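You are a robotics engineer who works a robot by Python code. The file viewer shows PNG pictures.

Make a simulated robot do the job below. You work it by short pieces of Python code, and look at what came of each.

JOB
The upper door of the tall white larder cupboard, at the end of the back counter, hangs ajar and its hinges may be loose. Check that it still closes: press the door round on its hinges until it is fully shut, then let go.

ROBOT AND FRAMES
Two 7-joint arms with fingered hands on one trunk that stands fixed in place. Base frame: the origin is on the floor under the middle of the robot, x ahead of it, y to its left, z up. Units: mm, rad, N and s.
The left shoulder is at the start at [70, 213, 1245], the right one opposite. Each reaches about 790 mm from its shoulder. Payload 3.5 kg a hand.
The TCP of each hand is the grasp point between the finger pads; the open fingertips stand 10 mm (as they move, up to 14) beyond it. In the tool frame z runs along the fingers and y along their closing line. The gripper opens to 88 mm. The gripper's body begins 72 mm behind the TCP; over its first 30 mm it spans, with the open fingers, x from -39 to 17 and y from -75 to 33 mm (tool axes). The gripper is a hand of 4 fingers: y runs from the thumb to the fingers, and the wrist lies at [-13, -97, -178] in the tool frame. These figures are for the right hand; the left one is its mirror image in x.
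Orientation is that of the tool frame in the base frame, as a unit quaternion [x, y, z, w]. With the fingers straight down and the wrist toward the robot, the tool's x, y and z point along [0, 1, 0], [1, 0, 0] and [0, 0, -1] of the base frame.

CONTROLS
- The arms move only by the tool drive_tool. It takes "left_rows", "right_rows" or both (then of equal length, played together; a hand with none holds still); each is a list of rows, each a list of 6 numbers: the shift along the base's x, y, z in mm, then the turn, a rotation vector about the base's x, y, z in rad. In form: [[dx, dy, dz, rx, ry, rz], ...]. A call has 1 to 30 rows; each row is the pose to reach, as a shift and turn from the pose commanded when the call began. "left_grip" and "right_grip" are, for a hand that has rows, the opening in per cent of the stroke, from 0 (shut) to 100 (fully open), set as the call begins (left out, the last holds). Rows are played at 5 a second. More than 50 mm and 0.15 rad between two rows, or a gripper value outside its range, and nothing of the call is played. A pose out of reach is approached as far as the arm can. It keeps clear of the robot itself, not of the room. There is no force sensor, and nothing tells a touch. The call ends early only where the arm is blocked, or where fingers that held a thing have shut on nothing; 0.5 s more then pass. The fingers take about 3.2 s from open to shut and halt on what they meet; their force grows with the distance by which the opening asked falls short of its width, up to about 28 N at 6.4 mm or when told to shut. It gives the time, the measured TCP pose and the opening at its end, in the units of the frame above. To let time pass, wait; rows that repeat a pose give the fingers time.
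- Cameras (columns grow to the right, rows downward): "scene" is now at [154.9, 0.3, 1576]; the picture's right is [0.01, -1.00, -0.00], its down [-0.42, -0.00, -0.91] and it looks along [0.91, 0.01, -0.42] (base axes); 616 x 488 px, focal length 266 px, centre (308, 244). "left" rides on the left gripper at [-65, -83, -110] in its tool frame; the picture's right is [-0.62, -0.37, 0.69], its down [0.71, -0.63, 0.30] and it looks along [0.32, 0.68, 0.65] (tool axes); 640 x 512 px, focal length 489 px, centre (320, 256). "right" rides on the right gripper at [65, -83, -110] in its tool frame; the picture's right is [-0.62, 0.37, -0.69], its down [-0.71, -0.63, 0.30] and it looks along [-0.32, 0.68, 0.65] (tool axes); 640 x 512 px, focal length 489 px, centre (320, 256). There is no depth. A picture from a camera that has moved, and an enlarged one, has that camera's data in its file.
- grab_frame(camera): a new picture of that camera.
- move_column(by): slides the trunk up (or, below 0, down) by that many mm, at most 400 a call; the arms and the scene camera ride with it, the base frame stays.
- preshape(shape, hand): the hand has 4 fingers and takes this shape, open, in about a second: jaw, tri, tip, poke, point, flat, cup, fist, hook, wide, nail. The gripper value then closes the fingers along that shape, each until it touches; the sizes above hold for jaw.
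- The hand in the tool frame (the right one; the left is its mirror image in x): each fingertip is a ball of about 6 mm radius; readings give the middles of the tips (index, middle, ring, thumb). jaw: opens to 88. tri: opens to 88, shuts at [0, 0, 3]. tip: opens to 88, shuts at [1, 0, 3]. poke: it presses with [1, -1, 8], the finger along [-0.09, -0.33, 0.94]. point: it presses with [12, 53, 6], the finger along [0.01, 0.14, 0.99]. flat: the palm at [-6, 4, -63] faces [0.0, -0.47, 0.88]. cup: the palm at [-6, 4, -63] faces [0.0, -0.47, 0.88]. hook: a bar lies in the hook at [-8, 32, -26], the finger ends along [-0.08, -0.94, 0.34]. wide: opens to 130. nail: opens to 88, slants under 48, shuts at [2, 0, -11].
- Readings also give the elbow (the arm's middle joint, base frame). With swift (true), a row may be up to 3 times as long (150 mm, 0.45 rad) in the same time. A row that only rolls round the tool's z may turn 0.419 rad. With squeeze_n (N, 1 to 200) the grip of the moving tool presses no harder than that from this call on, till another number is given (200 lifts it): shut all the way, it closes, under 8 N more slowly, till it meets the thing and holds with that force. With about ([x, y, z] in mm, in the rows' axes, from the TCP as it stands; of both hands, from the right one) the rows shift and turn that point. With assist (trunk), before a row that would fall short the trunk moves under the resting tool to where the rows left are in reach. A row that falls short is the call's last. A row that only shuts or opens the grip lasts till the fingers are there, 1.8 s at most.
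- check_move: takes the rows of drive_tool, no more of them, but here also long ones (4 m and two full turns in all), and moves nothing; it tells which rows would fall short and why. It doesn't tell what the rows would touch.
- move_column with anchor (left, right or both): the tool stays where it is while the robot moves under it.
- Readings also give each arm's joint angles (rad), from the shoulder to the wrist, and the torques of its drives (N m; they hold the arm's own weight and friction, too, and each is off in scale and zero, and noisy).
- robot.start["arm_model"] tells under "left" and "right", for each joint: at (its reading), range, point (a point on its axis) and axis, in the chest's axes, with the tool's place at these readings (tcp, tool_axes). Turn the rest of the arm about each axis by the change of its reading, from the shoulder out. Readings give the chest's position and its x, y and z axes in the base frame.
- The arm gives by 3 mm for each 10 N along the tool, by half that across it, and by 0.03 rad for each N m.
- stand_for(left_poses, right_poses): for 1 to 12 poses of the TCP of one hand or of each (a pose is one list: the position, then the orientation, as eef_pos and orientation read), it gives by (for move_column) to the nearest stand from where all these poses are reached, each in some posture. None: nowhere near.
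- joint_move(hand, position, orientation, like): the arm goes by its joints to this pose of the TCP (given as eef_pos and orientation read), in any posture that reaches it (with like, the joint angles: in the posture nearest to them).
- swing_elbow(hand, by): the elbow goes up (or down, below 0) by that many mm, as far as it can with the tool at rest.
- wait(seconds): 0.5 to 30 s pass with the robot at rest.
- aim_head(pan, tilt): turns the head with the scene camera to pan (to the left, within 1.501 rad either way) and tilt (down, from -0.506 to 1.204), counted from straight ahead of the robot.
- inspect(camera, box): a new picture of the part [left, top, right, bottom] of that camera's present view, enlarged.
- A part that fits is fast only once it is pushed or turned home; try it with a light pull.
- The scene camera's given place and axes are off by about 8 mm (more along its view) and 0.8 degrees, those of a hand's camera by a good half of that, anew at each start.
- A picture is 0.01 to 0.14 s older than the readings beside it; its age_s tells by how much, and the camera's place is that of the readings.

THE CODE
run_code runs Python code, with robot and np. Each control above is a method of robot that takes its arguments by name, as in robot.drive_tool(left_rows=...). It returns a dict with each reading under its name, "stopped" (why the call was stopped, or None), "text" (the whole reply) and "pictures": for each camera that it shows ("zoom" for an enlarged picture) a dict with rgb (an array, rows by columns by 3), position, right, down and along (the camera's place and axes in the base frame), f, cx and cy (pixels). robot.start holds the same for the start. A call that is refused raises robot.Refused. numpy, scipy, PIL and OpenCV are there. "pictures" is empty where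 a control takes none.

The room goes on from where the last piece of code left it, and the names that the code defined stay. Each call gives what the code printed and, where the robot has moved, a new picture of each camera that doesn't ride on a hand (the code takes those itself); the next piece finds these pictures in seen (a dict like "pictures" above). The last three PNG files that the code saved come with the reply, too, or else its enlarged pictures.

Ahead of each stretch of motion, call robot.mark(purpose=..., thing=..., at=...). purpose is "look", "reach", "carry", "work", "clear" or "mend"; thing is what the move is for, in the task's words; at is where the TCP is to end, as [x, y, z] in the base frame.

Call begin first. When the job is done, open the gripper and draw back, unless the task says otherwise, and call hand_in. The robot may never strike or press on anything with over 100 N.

Request:
begin()

```text
The code runs in /workdir/runs/start0.
time_s: 0.0
left_eef_pos: [386.2, 128.5, 1604.5]
left_orientation: [0.707, 0.707, -0.001, 0.0]
left_finger_gap: 87.7
left_shape: jaw
left_fingertips: [[-4.8, 48.8, 2.2], [9.1, 49.5, 2.9], [23.0, 49.5, 0.5], [0.3, -49.9, 1.0]]
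left_joint angles: [2.964, -0.047, 0.187, 0.431, -0.326, -1.908, 0.469]
left_joint torques: [6.31, 1.8, -0.23, -3.1, 0.15, 0.46, -0.02]
left_elbow: [148.2, 195.4, 1533.1]
right_eef_pos: [401.4, -241.7, 1604.5]
right_orientation: [0.708, 0.707, 0.0, -0.001]
right_finger_gap: 87.5
right_shape: jaw
right_fingertips: [[5.0, 49.3, 1.9], [-9.0, 50.5, 3.1], [-22.5, 50.2, -0.4], [-0.3, -50.0, 0.9]]
right_joint angles: [2.964, 0.058, -0.052, 0.456, 0.0, -1.861, -0.079]
right_joint torques: [6.46, -1.4, 0.37, -3.15, 0.07, 0.51, 0.0]
right_elbow: [151.8, -230.7, 1529.8]
trunk travel left (down, up): [-808.0, 32.0]
chest position: [2.3, -1.1, 1244.8]
chest axes: [[1.0, 0.0002, -0.002], [-0.0002, 1.0, 0.0003], [0.002, -0.0003, 1.0]]
head pan, tilt: [0.009, 0.428]
at 0 s; pictures: scene
```

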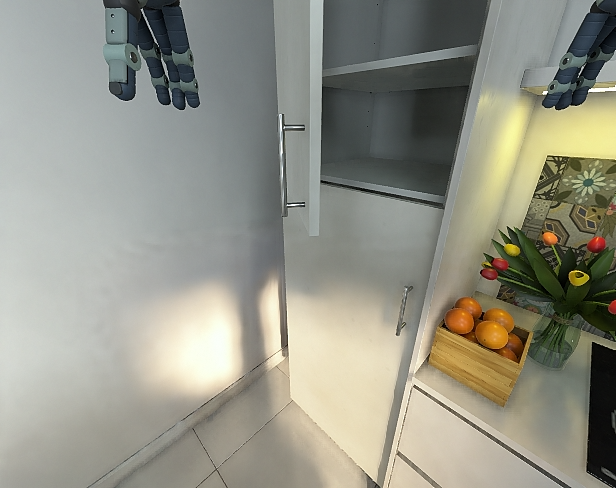

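```python
from PIL import Image
import json
print({k:v for k,v in robot.start.items() if k not in('pictures','text')})
p=robot.start['pictures']['scene']
print({k:v for k,v in p.items() if k!='rgb'})
S0=p
Image.fromarray(p['rgb']).resize((1232,976),Image.LANCZOS).save('s0.png')
L0=robot.grab_frame(camera='left')['pictures']['left']
R0=robot.grab_frame(camera='right')['pictures']['right']
Image.fromarray(L0['rgb']).save('l0.png');Image.fromarray(R0['rgb']).save('r0.png')
for q in (L0,R0): print({k:v for k,v in q.items() if k!='rgb'})
```

```text
{'stopped': None, 'time_s': 0.0, 'left_eef_pos': [386.2, 128.5, 1604.5], 'left_orientation': [0.707, 0.707, -0.001, 0.0], 'left_finger_gap': 87.7, 'left_shape': 'jaw', 'left_fingertips': [[-4.8, 48.8, 2.2], [9.1, 49.5, 2.9], [23.0, 49.5, 0.5], [0.3, -49.9, 1.0]], 'left_joint angles': [2.964, -0.047, 0.187, 0.431, -0.326, -1.908, 0.469], 'left_joint torques': [6.31, 1.8, -0.23, -3.1, 0.15, 0.46, -0.02], 'left_elbow': [148.2, 195.4, 1533.1], 'right_eef_pos': [401.4, -241.7, 1604.5], 'right_orientation': [0.708, 0.707, 0.0, -0.001], 'right_finger_gap': 87.5, 'right_shape': 'jaw', 'right_fingertips': [[5.0, 49.3, 1.9], [-9.0, 50.5, 3.1], [-22.5, 50.2, -0.4], [-0.3, -50.0, 0.9]], 'right_joint angles': [2.964, 0.058, -0.052, 0.456, 0.0, -1.861, -0.079], 'right_joint torques': [6.46, -1.4, 0.37, -3.15, 0.07, 0.51, 0.0], 'right_elbow': [151.8, -230.7, 1529.8], 'trunk travel left (down, up)': [-808.0, 32.0], 'chest position': [2.3, -1.1, 1244.8], 'chest axes': [[1.0, 0.0002, -0.002], [-0.0002, 1.0, 0.0003], [0.002, -0.0003, 1.0]], 'head pan, tilt': [0.009, 0.428], 'arm_model': {'left': {'at': [2.96409, -0.04643, 0.1871, 0.43075, -0.3255, -1.90712, 0.46984], 'range': [[-1.15192, 2.96706], [-0.40143, 2.56563], [-2.56563, 2.56563], [0.03491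, 2.51327], [-1.46608, 1.46608], [-2.00713, 2.00713], [-3.00197, 3.00197]], 'point': [[67.6, 145.8, 0.2], [67.6, 213.3, 0.2], [83.0, 209.2, 87.3], [147.0, 194.4, 285.3], [248.2, 172.2, 483.3], [282.3, 141.3, 539.1], [315.5, 141.3, 495.2]], 'axis': [[0.0, -1.0, 0.0003], [-0.9846, 0.0001, 0.1746], [-0.1744, 0.046, -0.9836], [0.1912, 0.9815, 0.012], [-0.8048, 0.1497, 0.5743], [-0.3608, -0.8917, -0.2732], [-0.6042, 0.0004, 0.7968]], 'slides': [False, False, False, False, False, False, False], 'tcp': [379.7, 128.6, 361.5], 'tool_axes': [[0.0, 1.0, -0.0005], [1.0, 0.0, 0.003], [0.003, -0.0005, -1.0]]}, 'right': {'at': [2.96444, 0.0576, -0.05288, 0.45501, 0.00052, -1.86, -0.07924], 'range': [[-1.15192, 2.96706], [-0.40143, 2.56563], [-2.56563, 2.56563], [0.03491, 2.51327], [-1.46608, 1.46608], [-2.00713, 2.00713], [-3.00197, 3.00197]], 'point': [[67.6, -145.0, 0.3], [67.6, -212.5, 0.4], [83.0, -217.5, 87.4], [147.3, -230.9, 285.3], [254.4, -246.8, 480.9], [296.9, -252.2, 539.1], [330.2, -252.2, 495.3]], 'axis': [[0.0, -1.0, 0.0003], [0.9847, -0.0001, -0.1743], [0.174, -0.0573, 0.9831], [0.062, 0.997, 0.0471], [0.8063, -0.0222, -0.5911], [-0.0624, -0.9969, -0.0476], [0.605, 0.0002, -0.7963]], 'slides': [False, False, False, False, False, False, False], 'tcp': [394.5, -239.6, 361.6], 'tool_axes': [[-0.0007, 1.0, -0.0003], [1.0, 0.0007, 0.0039], [0.0039, -0.0003, -1.0]]}}}
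{'position': array([1.549e+02, 3.000e-01, 1.576e+03]), 'right': array([ 8.5e-03, -1.0e+00, -3.0e-04]), 'down': array([-0.4158, -0.0032, -0.9094]), 'along': array([ 0.9094,  0.0079, -0.4158]), 'f': 266.5, 'cx': 308.0, 'cy': 244.0, 'age_s': 0.035}
{'position': array([ 303.3,   62.8, 1715.8]), 'right': array([-0.3698, -0.6192, -0.6928]), 'down': array([-0.6283,  0.7159, -0.3045]), 'along': array([ 0.6845,  0.3226, -0.6538]), 'f': 489.0, 'cx': 320.0, 'cy': 256.0, 'age_s': 0.034}
{'position': array([ 319.1, -175.5, 1714.8]), 'right': array([ 0.3683, -0.6199,  0.6928]), 'down': array([-0.6297, -0.7146, -0.3046]), 'along': array([ 0.6839, -0.3241, -0.6536]), 'f': 489.0, 'cx': 320.0, 'cy': 256.0, 'age_s': 0.024}
at 0 s; pictures: s0.png, l0.png, r0.png
```

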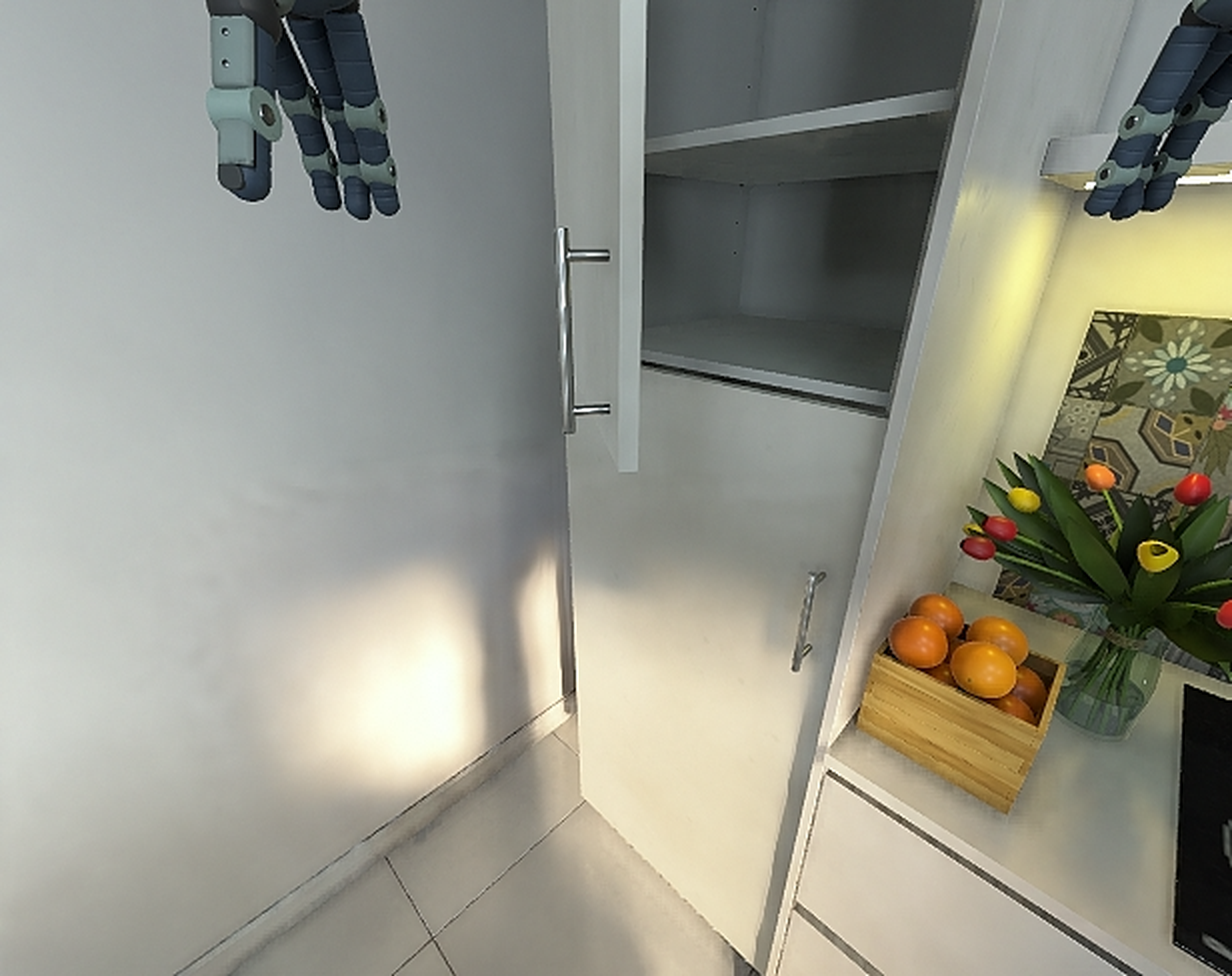

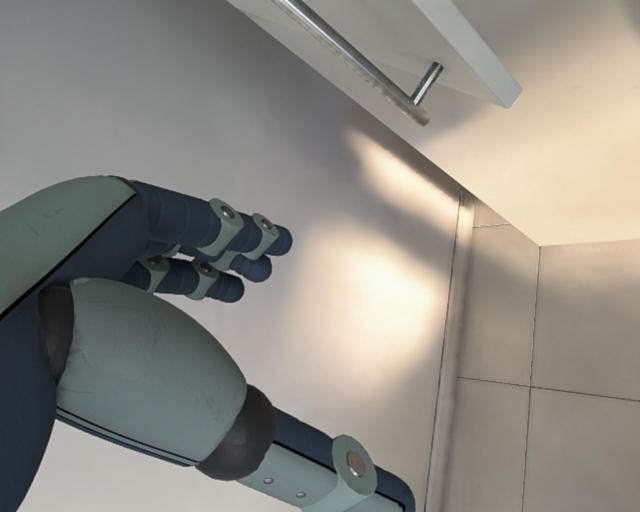

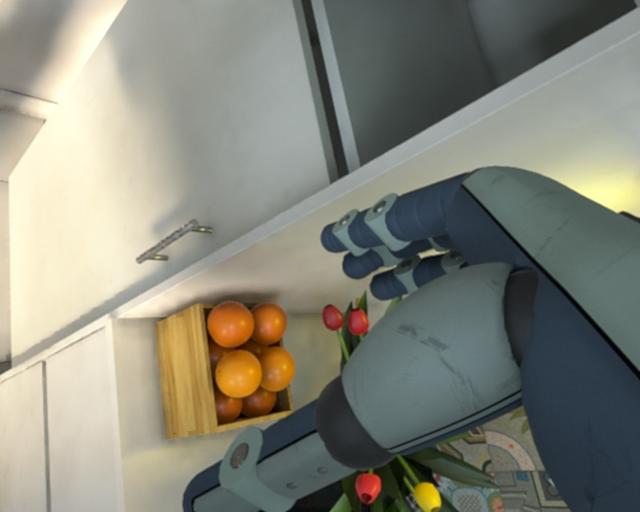

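```python
def ray(p,u,v):
    d=p['along']+p['right']*(u-p['cx'])/p['f']+p['down']*(v-p['cy'])/p['f']
    return np.array(p['position'],float),d/np.linalg.norm(d)
def tri(*obs):
    A=np.zeros((3,3));b=np.zeros(3);rs=[ray(*o) for o in obs]
    for o,d in rs:
        M=np.eye(3)-np.outer(d,d);A+=M;b+=M@o
    x=np.linalg.solve(A,b)
    return x.round(1),[round(float(np.linalg.norm(np.cross(x-o,d))),1) for o,d in rs]
def atz(p,u,v,z):
    o,d=ray(p,u,v);return (o+d*(z-o[2])/d[2]).round(1)
def proj(p,X):
    d=np.array(X,float)-p['position'];z=d@p['along']
    return np.array([p['cx']+p['f']*(d@p['right'])/z,p['cy']+p['f']*(d@p['down'])/z])
def zoom(cam,box,name):
    r=robot.inspect(camera=cam,box=box);z=r['pictures']['zoom']
    Image.fromarray(z['rgb']).save(name);print(name,z['rgb'].shape,{k:v for k,v in z.items() if k!='rgb'});return z
Z1=zoom('scene',[250,100,370,250],'z1.png')
Z2=zoom('scene',[380,140,500,240],'z2.png')
Z3=zoom('left',[380,0,580,160],'z3.png')
```

```text
z1.png (488, 616, 3) {'position': array([1.549e+02, 3.000e-01, 1.576e+03]), 'right': array([ 8.5e-03, -1.0e+00, -3.0e-04]), 'down': array([-0.4158, -0.0032, -0.9094]), 'along': array([ 0.9094,  0.0079, -0.4158]), 'f': 866.9, 'cx': 301.5, 'cy': 468.5, 'age_s': 0.035}
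z2.png (488, 616, 3) {'position': array([1.549e+02, 3.000e-01, 1.576e+03]), 'right': array([ 8.5e-03, -1.0e+00, -3.0e-04]), 'down': array([-0.4158, -0.0032, -0.9094]), 'along': array([ 0.9094,  0.0079, -0.4158]), 'f': 1300.4, 'cx': -336.2, 'cy': 507.5, 'age_s': 0.035}
z3.png (512, 640, 3) {'position': array([ 303.3,   62.8, 1715.8]), 'right': array([-0.3698, -0.6192, -0.6928]), 'down': array([-0.6283,  0.7159, -0.3045]), 'along': array([ 0.6845,  0.3226, -0.6538]), 'f': 1564.7, 'cx': -192.0, 'cy': 819.2, 'age_s': 0.034}
at 0 s; pictures: z1.png, z2.png, z3.png
```

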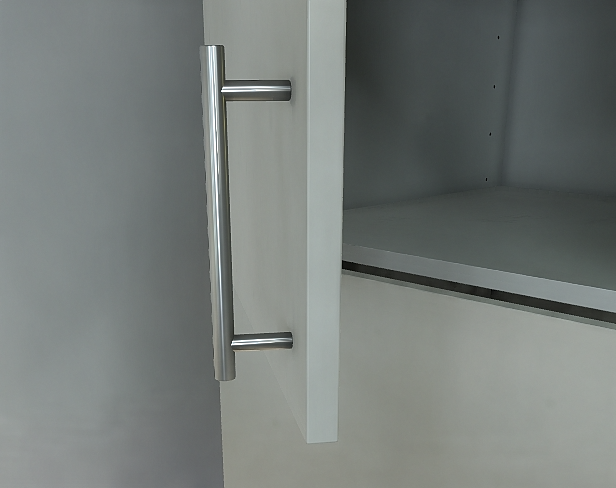

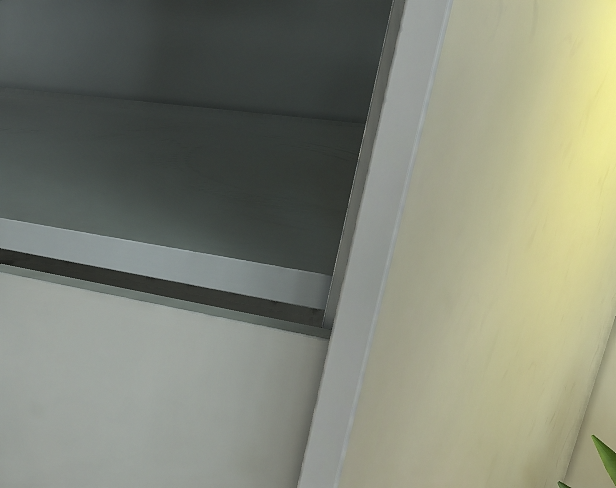

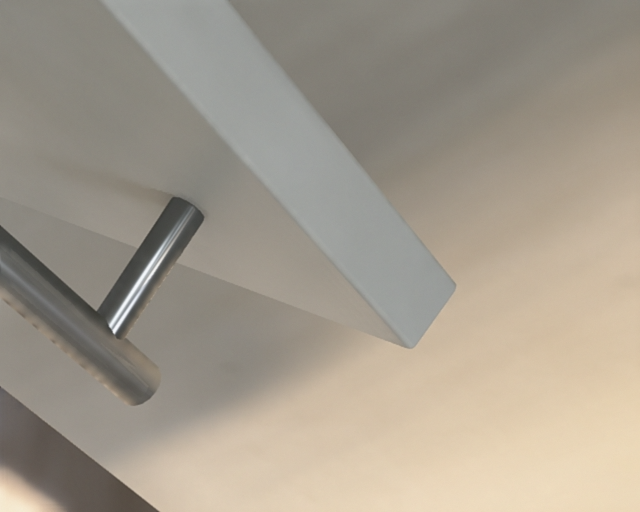

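```python
print('outer corner',tri((Z1,307,443),(Z3,411,349)))
print('inner corner',tri((Z1,337.5,441),(Z3,457,287)))
print('post base',tri((Z1,291,340.5),(Z3,187,209)))
print('bar bottom',tri((Z1,225,378),(Z3,143,392)))
print('lower door bottom left',tri((S0,290.5,398.5),(L0,540,246)))
print('floor cross',tri((S0,216,468.5),(L0,531,386)), atz(S0,216,468.5,0),atz(L0,531,386,0))
Z4=zoom('right',[270,90,420,210],'z4.png')
Z5=zoom('right',[110,190,240,290],'z5.png')
Z6=zoom('scene',[370,270,450,350],'z6.png')
```

```text
outer corner (array([ 592.1,    6.1, 1389.9]), [5.2, 5.2])
inner corner (array([ 594.3,  -11.1, 1390.3]), [4.8, 4.8])
post base (array([ 643.2,   15.2, 1433. ]), [4.7, 4.7])
bar bottom (array([ 631.6,   54.6, 1413.9]), [6.1, 6.1])
lower door bottom left (array([1189.6,  111.6,  114.8]), [0.2, 0.2])
floor cross (array([902.7, 472.9, -13.9]), [1.2, 1.2]) [896.6 467.6   0. ] [897.4 470.7   0. ]
z4.png (512, 640, 3) {'position': array([ 319.1, -175.5, 1714.8]), 'right': array([ 0.3683, -0.6199,  0.6928]), 'down': array([-0.6297, -0.7146, -0.3046]), 'along': array([ 0.6839, -0.3241, -0.6536]), 'f': 2086.2, 'cx': 213.3, 'cy': 708.3, 'age_s': 0.024}
z5.png (512, 640, 3) {'position': array([ 319.1, -175.5, 1714.8]), 'right': array([ 0.3683, -0.6199,  0.6928]), 'down': array([-0.6297, -0.7146, -0.3046]), 'along': array([ 0.6839, -0.3241, -0.6536]), 'f': 2407.2, 'cx': 1033.8, 'cy': 334.8, 'age_s': 0.024}
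z6.png (488, 616, 3) {'position': array([1.549e+02, 3.000e-01, 1.576e+03]), 'right': array([ 8.5e-03, -1.0e+00, -3.0e-04]), 'down': array([-0.4158, -0.0032, -0.9094]), 'along': array([ 0.9094,  0.0079, -0.4158]), 'f': 1625.5, 'cx': -314.2, 'cy': -158.6, 'age_s': 0.035}
at 0 s; pictures: z4.png, z5.png, z6.png
```

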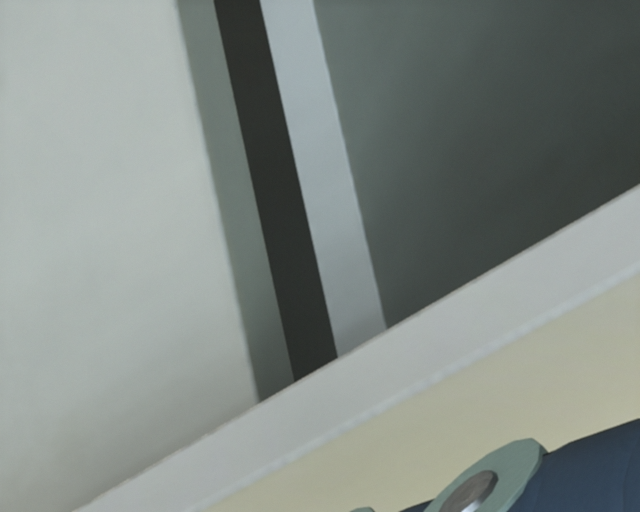

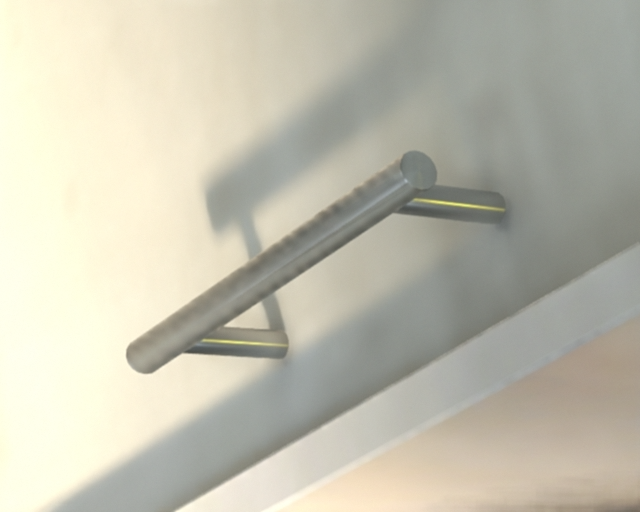

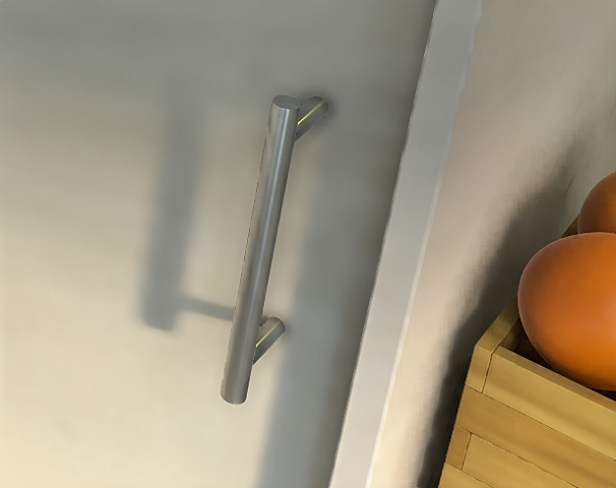

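```python
print('low handle top',tri((Z6,286,102),(Z5,419,170)))
print('low handle bot',tri((Z6,234,397),(Z5,143,357)))
print('low post base top',tri((Z6,319,105),(Z5,500,207)))
print('low post base bot',tri((Z6,277,325),(Z5,283,344)))
for z in (1380,1387,1395):
    print(z,'lower door top front edge scene',atz(Z2,0,272,z),atz(Z2,328,339,z),atz(Z1,342,274,z),' right',atz(Z4,177,0,z),atz(Z4,258,402,z),atz(R0,294,0,z))
    print('   upper door bottom outer edge: scene',atz(Z1,307,443,z),atz(Z1,264,355,z),' left',atz(Z3,411,349,z),atz(Z3,0,198,z),atz(L0,234,6,z))
print('floor lines',atz(S0,216,468.5,0),atz(S0,291,401.5,0),atz(S0,193,429,0),atz(L0,531,386,0),atz(L0,540,248,0),atz(L0,459,378,0),atz(L0,639,400,0))
print('wall base',atz(S0,193,429,0),atz(S0,278,366,0))
Z7=zoom('left',[190,0,350,110],'z7.png')
Z8=zoom('scene',[260,130,330,210],'z8.png')
Z9=zoom('scene',[255,0,355,120],'z9.png')
```

```text
low handle top (array([ 730. , -248.7, 1192.1]), [3.0, 3.0])
low handle bot (array([ 725.4, -248.2, 1034.7]), [3.7, 3.7])
low post base top (array([ 757.3, -275.2, 1172.4]), [3.1, 3.1])
low post base bot (array([ 752.7, -274.1, 1052.9]), [3.9, 3.9])
1380 lower door top front edge scene [ 925.  -194.8 1380. ] [ 791.1 -330.  1380. ] [1083.3  -35.  1380. ]  right [ 849.8 -217.6 1380. ] [ 761.1 -306.5 1380. ] [ 945.8 -123.2 1380. ]
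   upper door bottom outer edge: scene [6.192e+02 1.100e+00 1.380e+03] [ 791.3   34.4 1380. ]  left [ 599.2    9.7 1380. ] [ 786.2   42.4 1380. ] [1258.9  121.2 1380. ]
1387 lower door top front edge scene [ 897.5 -187.8 1387. ] [ 768.3 -318.2 1387. ] [1050.1  -33.7 1387. ]  right [ 838.7 -216.7 1387. ] [ 751.9 -303.8 1387. ] [ 932.7 -124.3 1387. ]
   upper door bottom outer edge: scene [6.027e+02 1.100e+00 1.387e+03] [ 768.6   33.2 1387. ]  left [ 593.    10.8 1387. ] [ 776.1   42.8 1387. ] [1238.9  120.  1387. ]
1395 lower door top front edge scene [ 866.  -179.9 1395. ] [ 742.4 -304.8 1395. ] [1012.2  -32.3 1395. ]  right [ 826.1 -215.7 1395. ] [ 741.3 -300.6 1395. ] [ 917.8 -125.5 1395. ]
   upper door bottom outer edge: scene [5.837e+02 1.100e+00 1.395e+03] [ 742.6   31.8 1395. ]  left [ 586.    12.1 1395. ] [ 764.6   43.3 1395. ] [1216.2  118.6 1395. ]
floor lines [896.6 467.6   0. ] [1251.3  115.7    0. ] [1083.8  658.4    0. ] [897.4 470.7   0. ] [1247.2  120.5    0. ] [1085.8  664.9    0. ] [674.  248.6   0. ]
wall base [1083.8  658.4    0. ] [1515.   225.7   -0. ]
z7.png (512, 640, 3) {'position': array([ 303.3,   62.8, 1715.8]), 'right': array([-0.3698, -0.6192, -0.6928]), 'down': array([-0.6283,  0.7159, -0.3045]), 'along': array([ 0.6845,  0.3226, -0.6538]), 'f': 1955.8, 'cx': 520.0, 'cy': 1024.0, 'age_s': 0.034}
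z8.png (488, 616, 3) {'position': array([1.549e+02, 3.000e-01, 1.576e+03]), 'right': array([ 8.5e-03, -1.0e+00, -3.0e-04]), 'down': array([-0.4158, -0.0032, -0.9094]), 'along': array([ 0.9094,  0.0079, -0.4158]), 'f': 1625.5, 'cx': 387.3, 'cy': 695.4, 'age_s': 0.035}
z9.png (488, 616, 3) {'position': array([1.549e+02, 3.000e-01, 1.576e+03]), 'right': array([ 8.5e-03, -1.0e+00, -3.0e-04]), 'down': array([-0.4158, -0.0032, -0.9094]), 'along': array([ 0.9094,  0.0079, -0.4158]), 'f': 1083.7, 'cx': 320.2, 'cy': 992.3, 'age_s': 0.035}
at 0 s; pictures: z7.png, z8.png, z9.png
```

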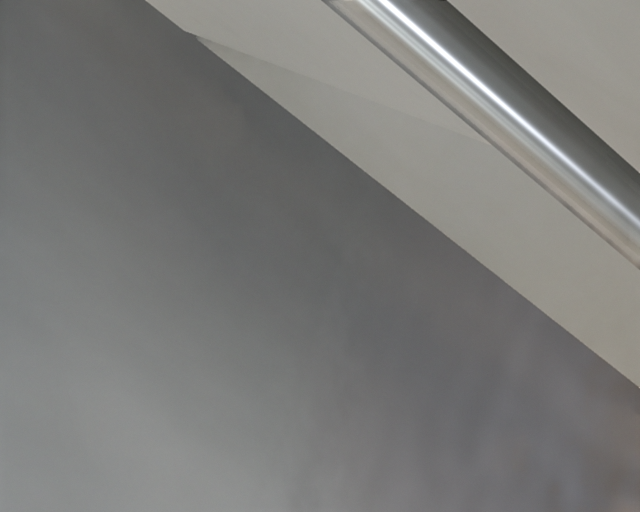

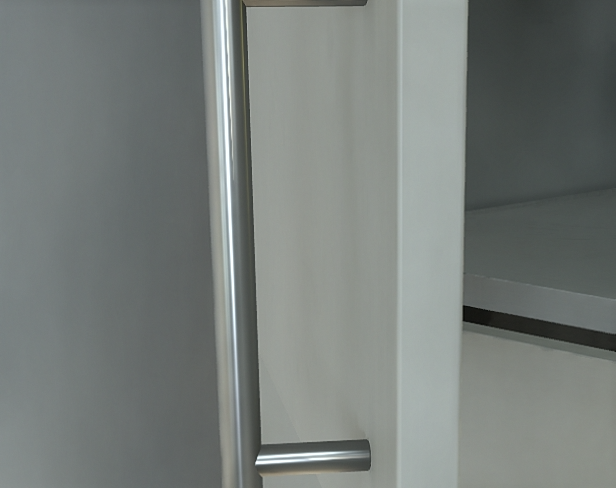

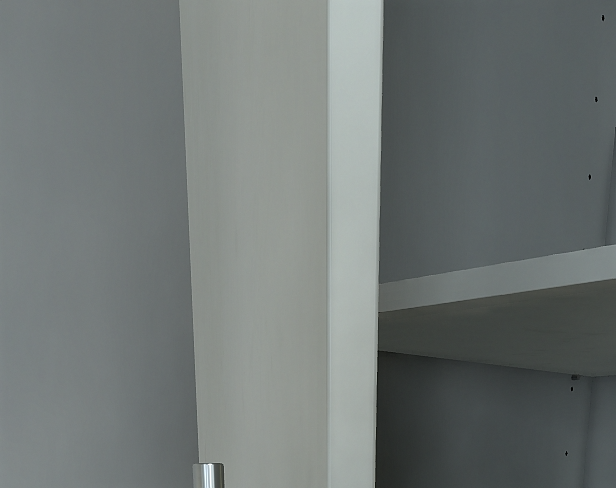

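```python
ZA=robot.inspect(camera='scene',box=[90,40,210,130])['pictures']['zoom']
ZB=robot.inspect(camera='scene',box=[516,40,616,130])['pictures']['zoom']
ZC=robot.inspect(camera='scene',box=[180,330,320,488])['pictures']['zoom']
ZD=robot.inspect(camera='scene',box=[340,350,480,488])['pictures']['zoom']
robot.mark(purpose='look',thing='upper door of the larder cupboard',at=robot.start['right_eef_pos'])
r=robot.aim_head(pan=-0.2,tilt=-0.05)
print(r['text'])
S1=robot.grab_frame(camera='scene')['pictures']['scene']
print({k:v for k,v in S1.items() if k!='rgb'})
Image.fromarray(S1['rgb']).resize((1232,976),Image.LANCZOS).save('s1.png')
Image.fromarray(np.vstack([np.hstack([ZA['rgb'],ZB['rgb']]),np.hstack([ZC['rgb'],ZD['rgb']])])).save('zz.png')
```

```text
time_s: 1.3
left_eef_pos: [385.9, 129.0, 1604.2]
left_orientation: [0.707, 0.707, -0.001, 0.0]
left_finger_gap: 87.7
left_shape: jaw
left_fingertips: [[-4.8, 48.8, 2.2], [9.1, 49.5, 2.9], [23.0, 49.5, 0.5], [0.3, -49.9, 1.0]]
left_joint angles: [2.967, -0.045, 0.187, 0.436, -0.328, -1.906, 0.471]
left_joint torques: [6.34, 1.61, -0.41, -3.0, 0.15, 0.43, -0.03]
left_elbow: [148.5, 194.9, 1531.2]
right_eef_pos: [401.0, -241.2, 1604.1]
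right_orientation: [0.708, 0.707, 0.0, -0.001]
right_finger_gap: 87.9
right_shape: jaw
right_fingertips: [[5.0, 49.3, 1.9], [-9.0, 50.5, 3.1], [-22.5, 50.2, -0.4], [-0.3, -50.0, 0.9]]
right_joint angles: [2.969, 0.058, -0.052, 0.464, 0.002, -1.857, -0.079]
right_joint torques: [6.02, -1.23, 0.37, -3.23, 0.07, 0.49, 0.0]
right_elbow: [149.1, -233.2, 1531.4]
trunk travel left (down, up): [-808.0, 32.0]
chest position: [2.2, -1.0, 1244.8]
chest axes: [[1.0, 0.0, -0.0019], [0.0, 1.0, 0.0003], [0.0019, -0.0003, 1.0]]
head pan, tilt: [-0.199, -0.051]
{'position': array([ 150.2,  -20.2, 1624.9]), 'right': array([-1.981e-01, -9.802e-01,  1.000e-04]), 'down': array([ 0.0482, -0.0098, -0.9988]), 'along': array([ 0.979 , -0.1979,  0.0492]), 'f': 266.5, 'cx': 308.0, 'cy': 244.0, 'age_s': 0.052}
at 1 s; pictures: scene, s1.png, zz.png
```

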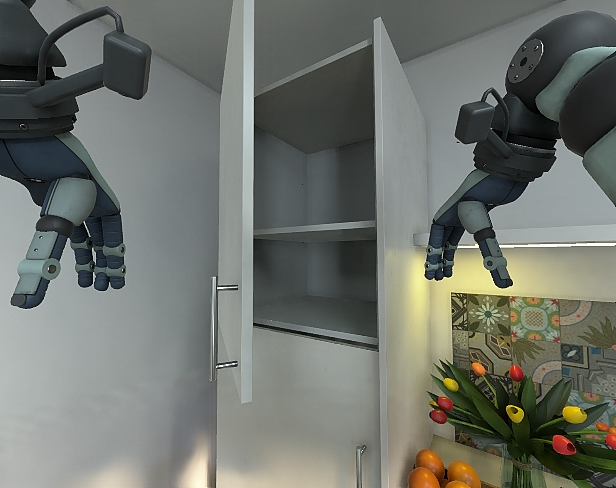

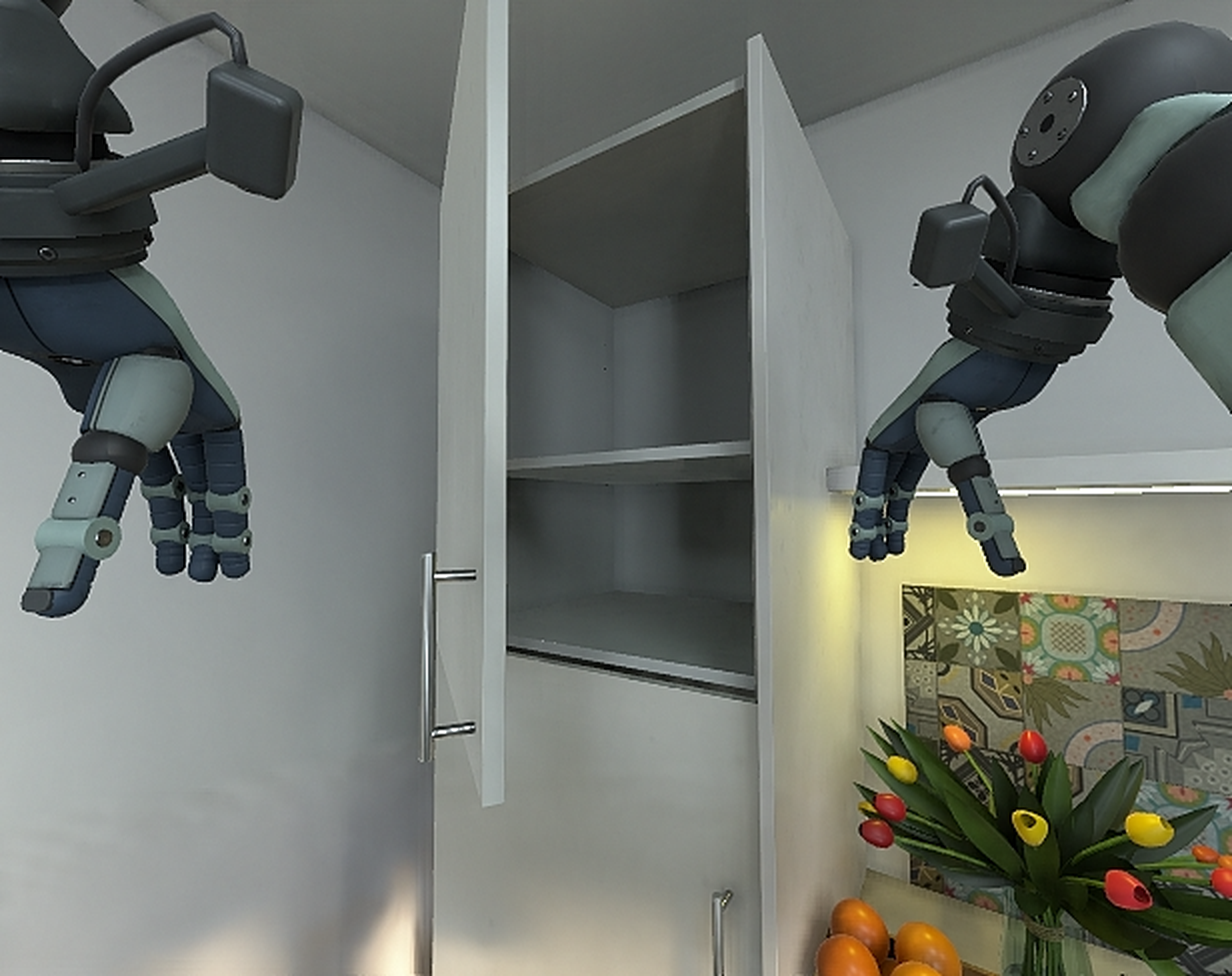

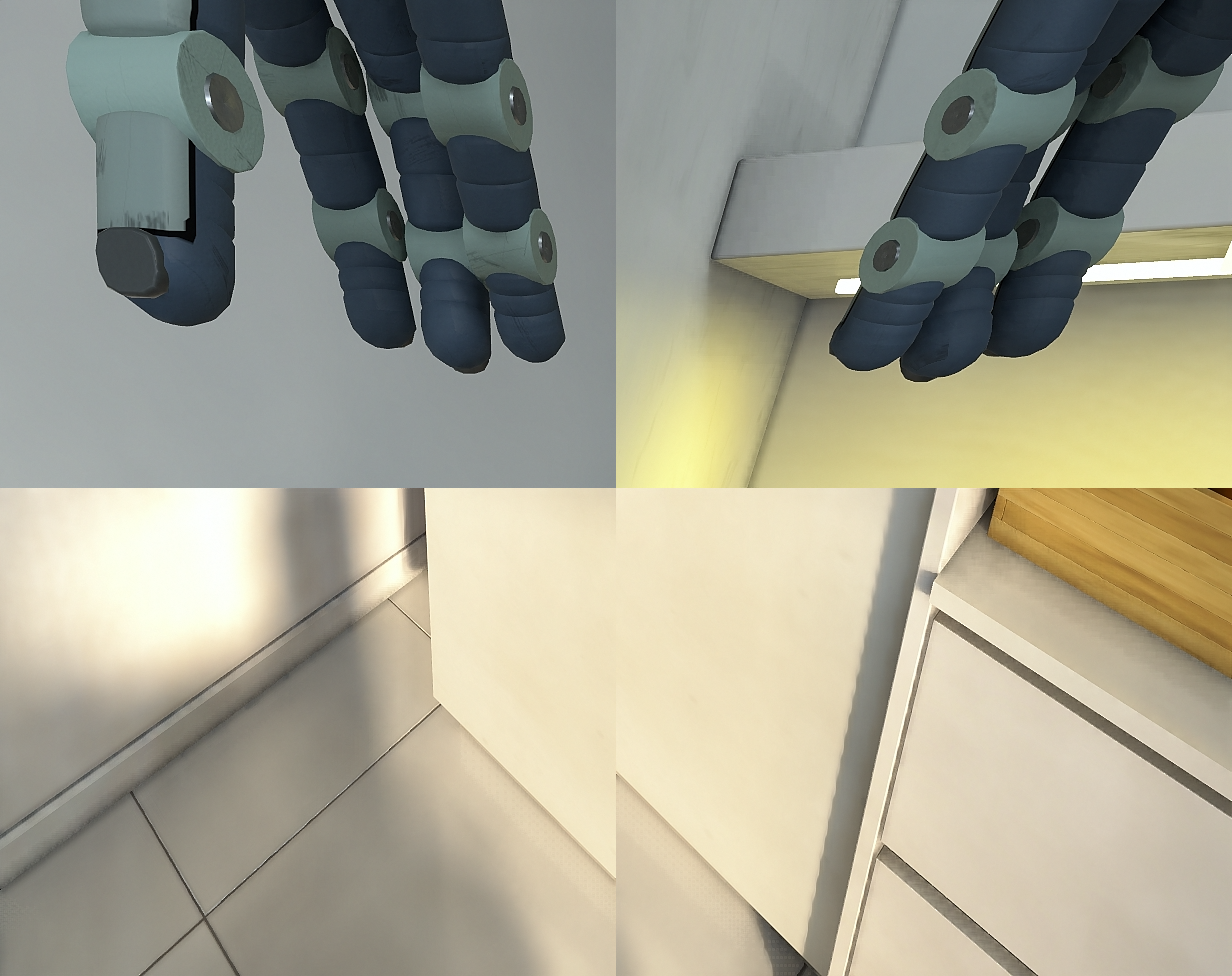

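```python
def zz(cam,box): return robot.inspect(camera=cam,box=box)['pictures']['zoom']
Y1=zz('scene',[180,268,300,410]);Y2=zz('scene',[320,305,420,385]);Y3=zz('scene',[320,5,420,85]);Y4=zz('scene',[320,408,420,488])
Y5=zz('scene',[415,215,525,300]);Y6=zz('scene',[0,220,135,320])
def sheet(ims,name):
    ims=[i['rgb'] for i in ims]
    if len(ims)==4: a=np.vstack([np.hstack(ims[:2]),np.hstack(ims[2:])])
    else: a=np.hstack(ims)
    Image.fromarray(a).save(name)
sheet([Y1,Y2,Y3,Y4],'y1.png');sheet([Y5,Y6],'y2.png')
Y7=zz('right',[0,60,160,188]);Y8=zz('right',[0,280,160,408]);Y9=zz('left',[440,170,600,298]);YA=zz('left',[440,320,600,448])
sheet([Y7,Y8,Y9,YA],'y3.png')
```

```text
at 1 s; pictures: y1.png, y2.png, y3.png
```

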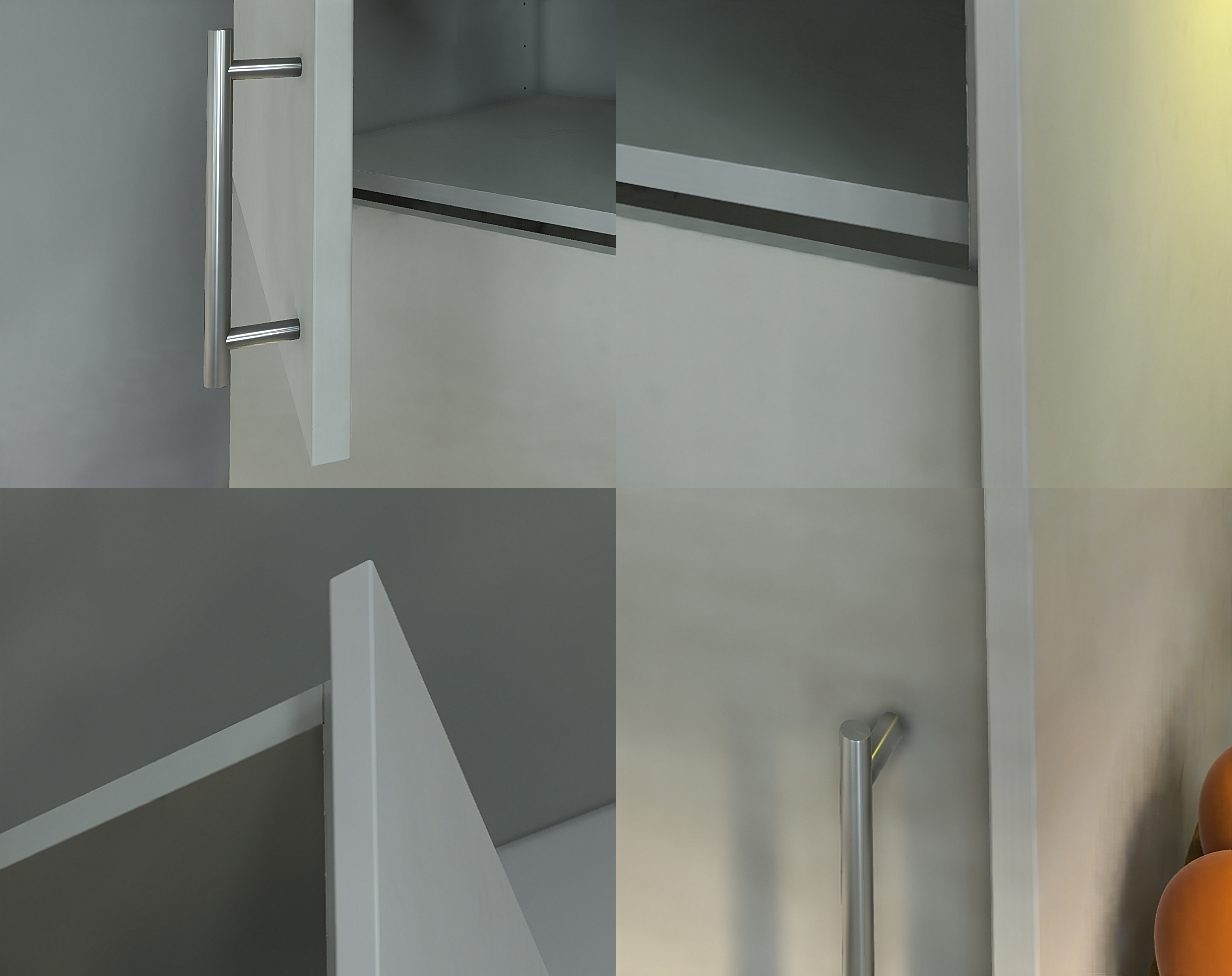

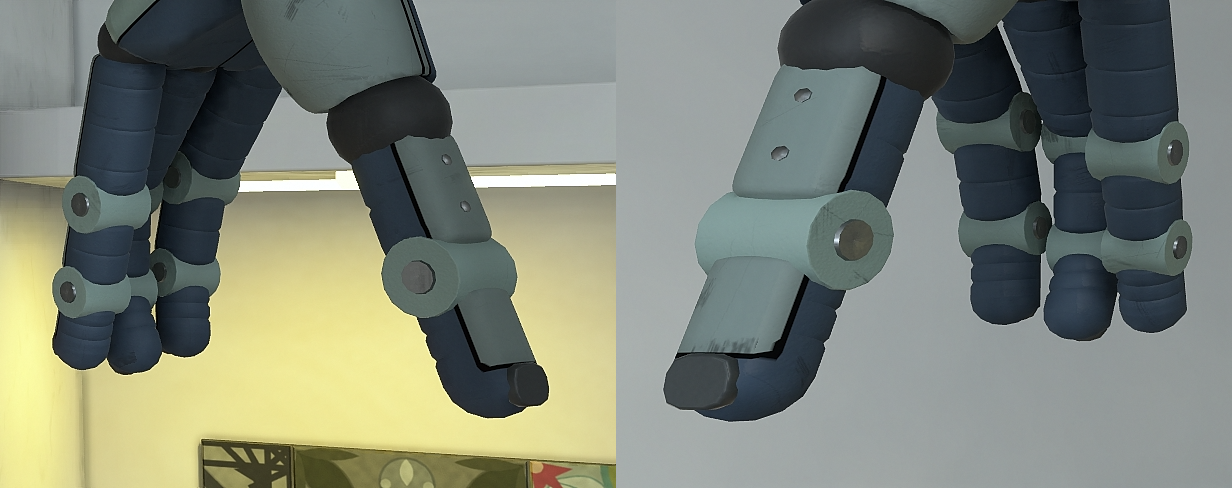

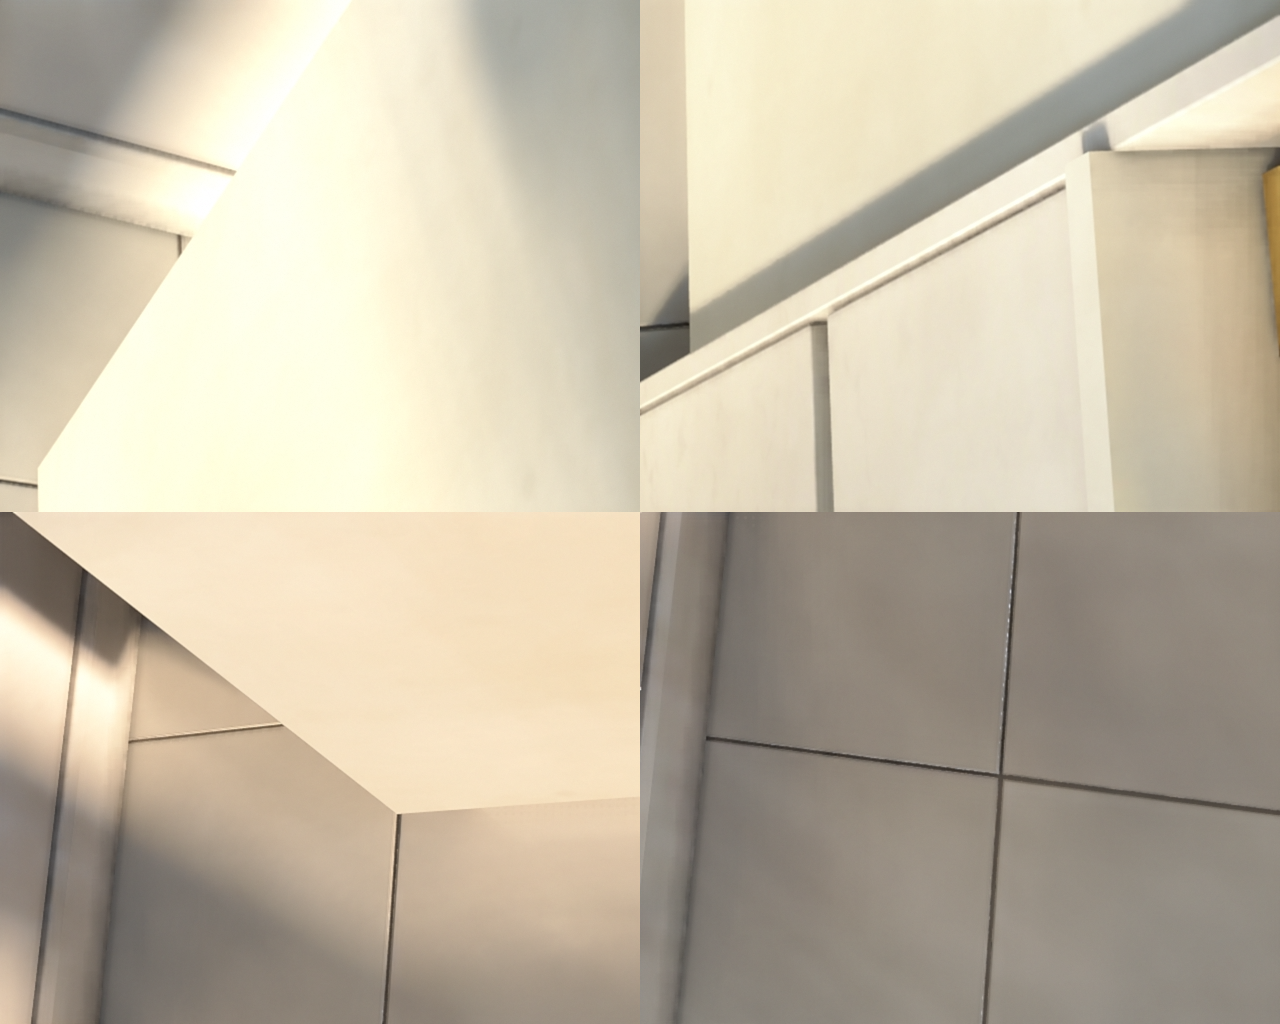

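```python
from scipy.optimize import least_squares
from scipy.spatial.transform import Rotation as Rot
r1=r
def cor(p,e):
    M=np.array([p['right'],p['down'],p['along']]).T
    M2=M@Rot.from_rotvec(e[3:]).as_matrix()
    q=dict(p);q['position']=np.array(p['position'])+M@e[:3];q['right'],q['down'],q['along']=M2.T
    return q
def tip(r,h,i):
    return np.array(r[h+'_eef_pos'])+Rot.from_quat(r[h+'_orientation']).apply(r[h+'_fingertips'][i])
P0=dict(phi=np.radians(225.2),Hx=1180,Hy=112,zt=1390,zb=110,Ex=592,Ey=5,zE=1392,th=np.radians(190.3),T=18,hs=50,hn=38,hz0=1413,hz1=1573,ls=547,lz0=1035,lz1=1192,ps0=600,ps1=618,pn=25,pz=2150,fx=897,fy=469,f2=270,f3=600,cn=35,cz=900,W=597,sn=-30,sz=1415)
names=list(P0)
UP=np.array([0,0,1.])
def model(g):
    u=np.array([np.cos(g['phi']),np.sin(g['phi']),0]);n=np.array([u[1],-u[0],0]);H=np.array([g['Hx'],g['Hy'],0])
    C=lambda s,d,z:H+u*s+n*d+UP*z
    v=np.array([np.cos(g['th']),np.sin(g['th']),0]);m=np.array([v[1],-v[0],0]);E=np.array([g['Ex'],g['Ey'],0])
    D=lambda s,d,z:E-v*s+m*d+UP*z
    return u,n,C,v,m,D
extra=lambda g:([],[])
def obs(g):
    u,n,C,v,m,D=model(g);F=np.array([g['fx'],g['fy'],0])
    pts=[(D(0,0,g['zE']),[('s',Z1,307,443),('l',Z3,411,349),('s',Y1,312.5,465.5)]),
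     (D(0,-g['T'],g['zE']),[('s',Z1,337.5,441),('l',Z3,457,287),('s',Y1,349.5,459)]),
     (D(g['hs'],0,g['hz0']+20),[('s',Z1,291,340.5),('l',Z3,187,209),('s',Y1,296.5,328.5)]),
     (D(g['hs'],0,g['hz1']-20),[('s',Z1,290,90),('s',Y1,299,67)]),
     (D(g['hs'],g['hn'],g['hz0']),[('s',Z1,225,377),('l',Z3,140,386),('s',Y1,214.5,383)]),
     (D(g['hs'],g['hn'],g['hz1']),[('s',Z1,212,45),('s',Y1,219.5,31)]),
     (D(g['W'],0,g['zE']),[('l',Z7,185,31),('s',Y1,232,178)]),
     (C(g['ls'],g['hn'],g['lz1']),[('s',Z6,286,102),('r',Z5,419,170),('s',Y4,239,242)]),
     (C(g['ls'],g['hn'],g['lz0']),[('s',Z6,234,397),('r',Z5,143,357)]),
     (C(g['ls'],0,g['lz1']-20),[('s',Z6,317,107),('r',Z5,500,207),('s',Y4,275,237)]),
     (C(g['ls'],0,g['lz0']+20),[('s',Z6,275,326),('r',Z5,283,344)]),
     (C(0,0,g['zb']),[('s',ZC,433.5,209),('l',Y9,398,302),('r',Y7,38,467)]),
     (F,[('s',ZC,204.5,429),('l',YA,360.5,264)]),
     (F-u*g['f2'],[('s',ZC,131.5,304),('l',YA,66,226)]),
     (F-u*g['f2']-n*g['f3'],[('s',ZC,388,110),('l',Y9,129,230),('r',Y7,180,235)]),
     (C(g['ps1'],g['cn'],g['cz']),[('s',ZD,317,97),('r',Y8,448,152)]),
     (C(g['ps0'],g['pn'],g['pz']),[('s',Y3,330,90)]),(C(g['ps1'],g['pn'],g['pz']),[('s',Y3,371,71)]),
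     ]
    st=robot.start
    for h,i,o in [('left',0,(ZA,530,331)),('left',1,(ZA,456,339)),('left',2,(ZA,381,316)),('right',0,(ZB,256,338)),('right',1,(ZB,329,346)),('right',2,(ZB,411,323))]:
        pts.append((tip(st,h,i),[('s',*o,2.5)]))
    for h,i,o in [('left',0,(Y6,537,303)),('left',1,(Y6,463,310)),('left',2,(Y6,389,295)),('right',0,(Y5,81,345)),('right',1,(Y5,134,348)),('right',2,(Y5,184,332))]:
        pts.append((tip(r1,h,i),[('s',*o,2.5)]))
    lines=[(C(0,0,g['zt']),u,[('s',Z2,0,272),('s',Z2,328,339),('s',Z1,342,274),('r',Z4,177,0),('r',Z4,258,402),('r',R0,293,0),('s',Y2,0,216),('s',Y2,361,287),('s',Y1,353,203)]),
      (C(0,-g['T'],g['zt']),u,[('r',Z4,214,0),('r',Z4,294,382),('s',Y2,0,203),('s',Y2,353,269)]),
      (C(0,g['sn'],g['sz']),u,[('r',Z4,313,0),('r',Z4,387,329),('s',Y2,0,144),('s',Y2,351,203),('s',Z2,0,218),('s',Z2,331,276)]),
      (C(0,0,g['zb']),u,[('s',ZC,615,391),('s',ZD,0,285),('s',ZD,192,479),('l',Y9,639,285),('r',Y8,45,0),('r',Y8,50,350)]),
      (C(0,0,0),UP,[('s',ZC,425,0),('l',Y9,14,0),('r',Y7,351,0),('l',Z7,197,38),('l',Z7,639,388),('s',Y1,229.5,480),('s',Z1,224,485)]),
      (C(g['ps0'],g['pn'],0),UP,[('s',Z2,329,339),('s',Z2,405,0),('r',Z4,258,403),('r',Z4,639,184),('s',Y2,362,287),('s',Y4,376,485),('r',Y8,0,380),('r',Y8,639,15),('s',Z6,437,0),('s',Z6,330,485)]),
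      (C(g['ps1'],g['pn'],0),UP,[('s',Z2,450,0),('s',Z2,339,485),('r',Z4,639,264),('r',Z4,195,510),('s',Y2,408,287),('s',Y4,421,485)]),
      (D(0,0,0),UP,[('s',Z9,329,0),('l',Z3,101,0),('s',Y1,315,0)]),
      (D(0,-g['T'],0),UP,[('s',Z9,383.5,0),('l',Z3,230,0),('s',Y1,353,0)]),
      (D(0,0,g['zE']),v,[('l',Z3,0,198)]),
      (F,n,[('s',ZC,440,216),('l',Y9,399.5,304),('l',YA,345,511)]),
      (F,u,[('l',YA,639,300)]),
      ]
    a,b=extra(g)
    return pts+a,lines+b
f0={'s':266.5,'l':489,'r':489};sg={'s':0.35,'l':0.6,'r':0.6}
def unpack(x):
    return dict(zip(names,x[18:])),{'s':x[:6],'l':x[6:12],'r':x[12:18]}
def res(x):
    g,e=unpack(x);pts,lines=obs(g);out=[]
    for X,os_ in pts:
        for o in os_:
            c,p,a,b=o[:4];w=o[4] if len(o)>4 else 1
            out+=list((proj(cor(p,e[c]),X)-[a,b])*f0[c]/p['f']/sg[c]/w)
    for X,d,os_ in lines:
        for c,p,a,b in os_:
            o,rr=ray(cor(p,e[c]),a,b);nn=np.cross(X-o,d);nn/=np.linalg.norm(nn)
            out.append(rr@nn*f0[c]/sg[c])
    out+=list(e['s']/[5,5,8,.009,.009,.009])+list(e['l']/[3,3,4,.005,.005,.005])+list(e['r']/[3,3,4,.005,.005,.005])
    return np.array(out)
def fit(x0):
    global G,EC,sol
    sol=least_squares(res,x0,x_scale='jac',loss='soft_l1')
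    G,EC=unpack(sol.x);sd=np.sqrt(np.diag(np.linalg.pinv(sol.jac.T@sol.jac)))
    print('rms',np.sqrt(np.mean(sol.fun**2)),'max',np.abs(sol.fun).max(),np.argmax(np.abs(sol.fun)))
    for k,s in zip(names,sd[18:]): print(k,round(G[k],3),'+-',round(s,3),end=' | ')
    print();print({k:v.round(4) for k,v in EC.items()})
np.set_printoptions(suppress=True,precision=3,linewidth=160)
fit(np.r_[np.zeros(18),[P0[k] for k in names]])
print(np.degrees([G['phi'],G['th']]))
u,n,C,v,m,D=model(G);print(D(G['W'],0,0),C(0,0,0),C(G['W'],0,0))
```

```text
rms 0.670597648018981 max 3.809000202450084 173
phi 3.925 +- 0.003 | Hx 1154.403 +- 6.644 | Hy 110.72 +- 1.562 | zt 1398.765 +- 1.429 | zb 156.848 +- 9.241 | Ex 562.909 +- 3.554 | Ey 9.557 +- 0.404 | zE 1406.319 +- 1.61 | th 3.315 +- 0.002 | T 16.92 +- 0.352 | hs 45.894 +- 1.345 | hn 37.747 +- 0.422 | hz0 1428.846 +- 1.392 | hz1 1595.383 +- 0.521 | ls 549.087 +- 3.54 | lz0 1017.699 +- 3.759 | lz1 1185.131 +- 2.857 | ps0 597.995 +- 4.004 | ps1 614.623 +- 4.07 | pn 29.386 +- 2.845 | pz 2198.224 +- 5.43 | fx 886.254 +- 3.081 | fy 470.969 +- 1.852 | f2 276.788 +- 1.873 | f3 601.565 +- 2.158 | cn 36.711 +- 2.493 | cz 898.156 +- 5.678 | W 586.812 +- 7.196 | sn -31.619 +- 2.5 | sz 1420.913 +- 1.58 | 
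{'s': array([-12.301,  -3.015, -14.645,  -0.002,   0.009,   0.004]), 'l': array([11.427,  0.665, -1.574, -0.004, -0.002,  0.001]), 'r': array([ 0.33 ,  1.409, -3.125,  0.007,  0.002,  0.005])}
[224.867 189.935]
[1140.92   110.801    0.   ] [1154.403  110.72     0.   ] [ 738.504 -303.256    0.   ]
at 1 s; pictures: none, as the robot has not moved
```

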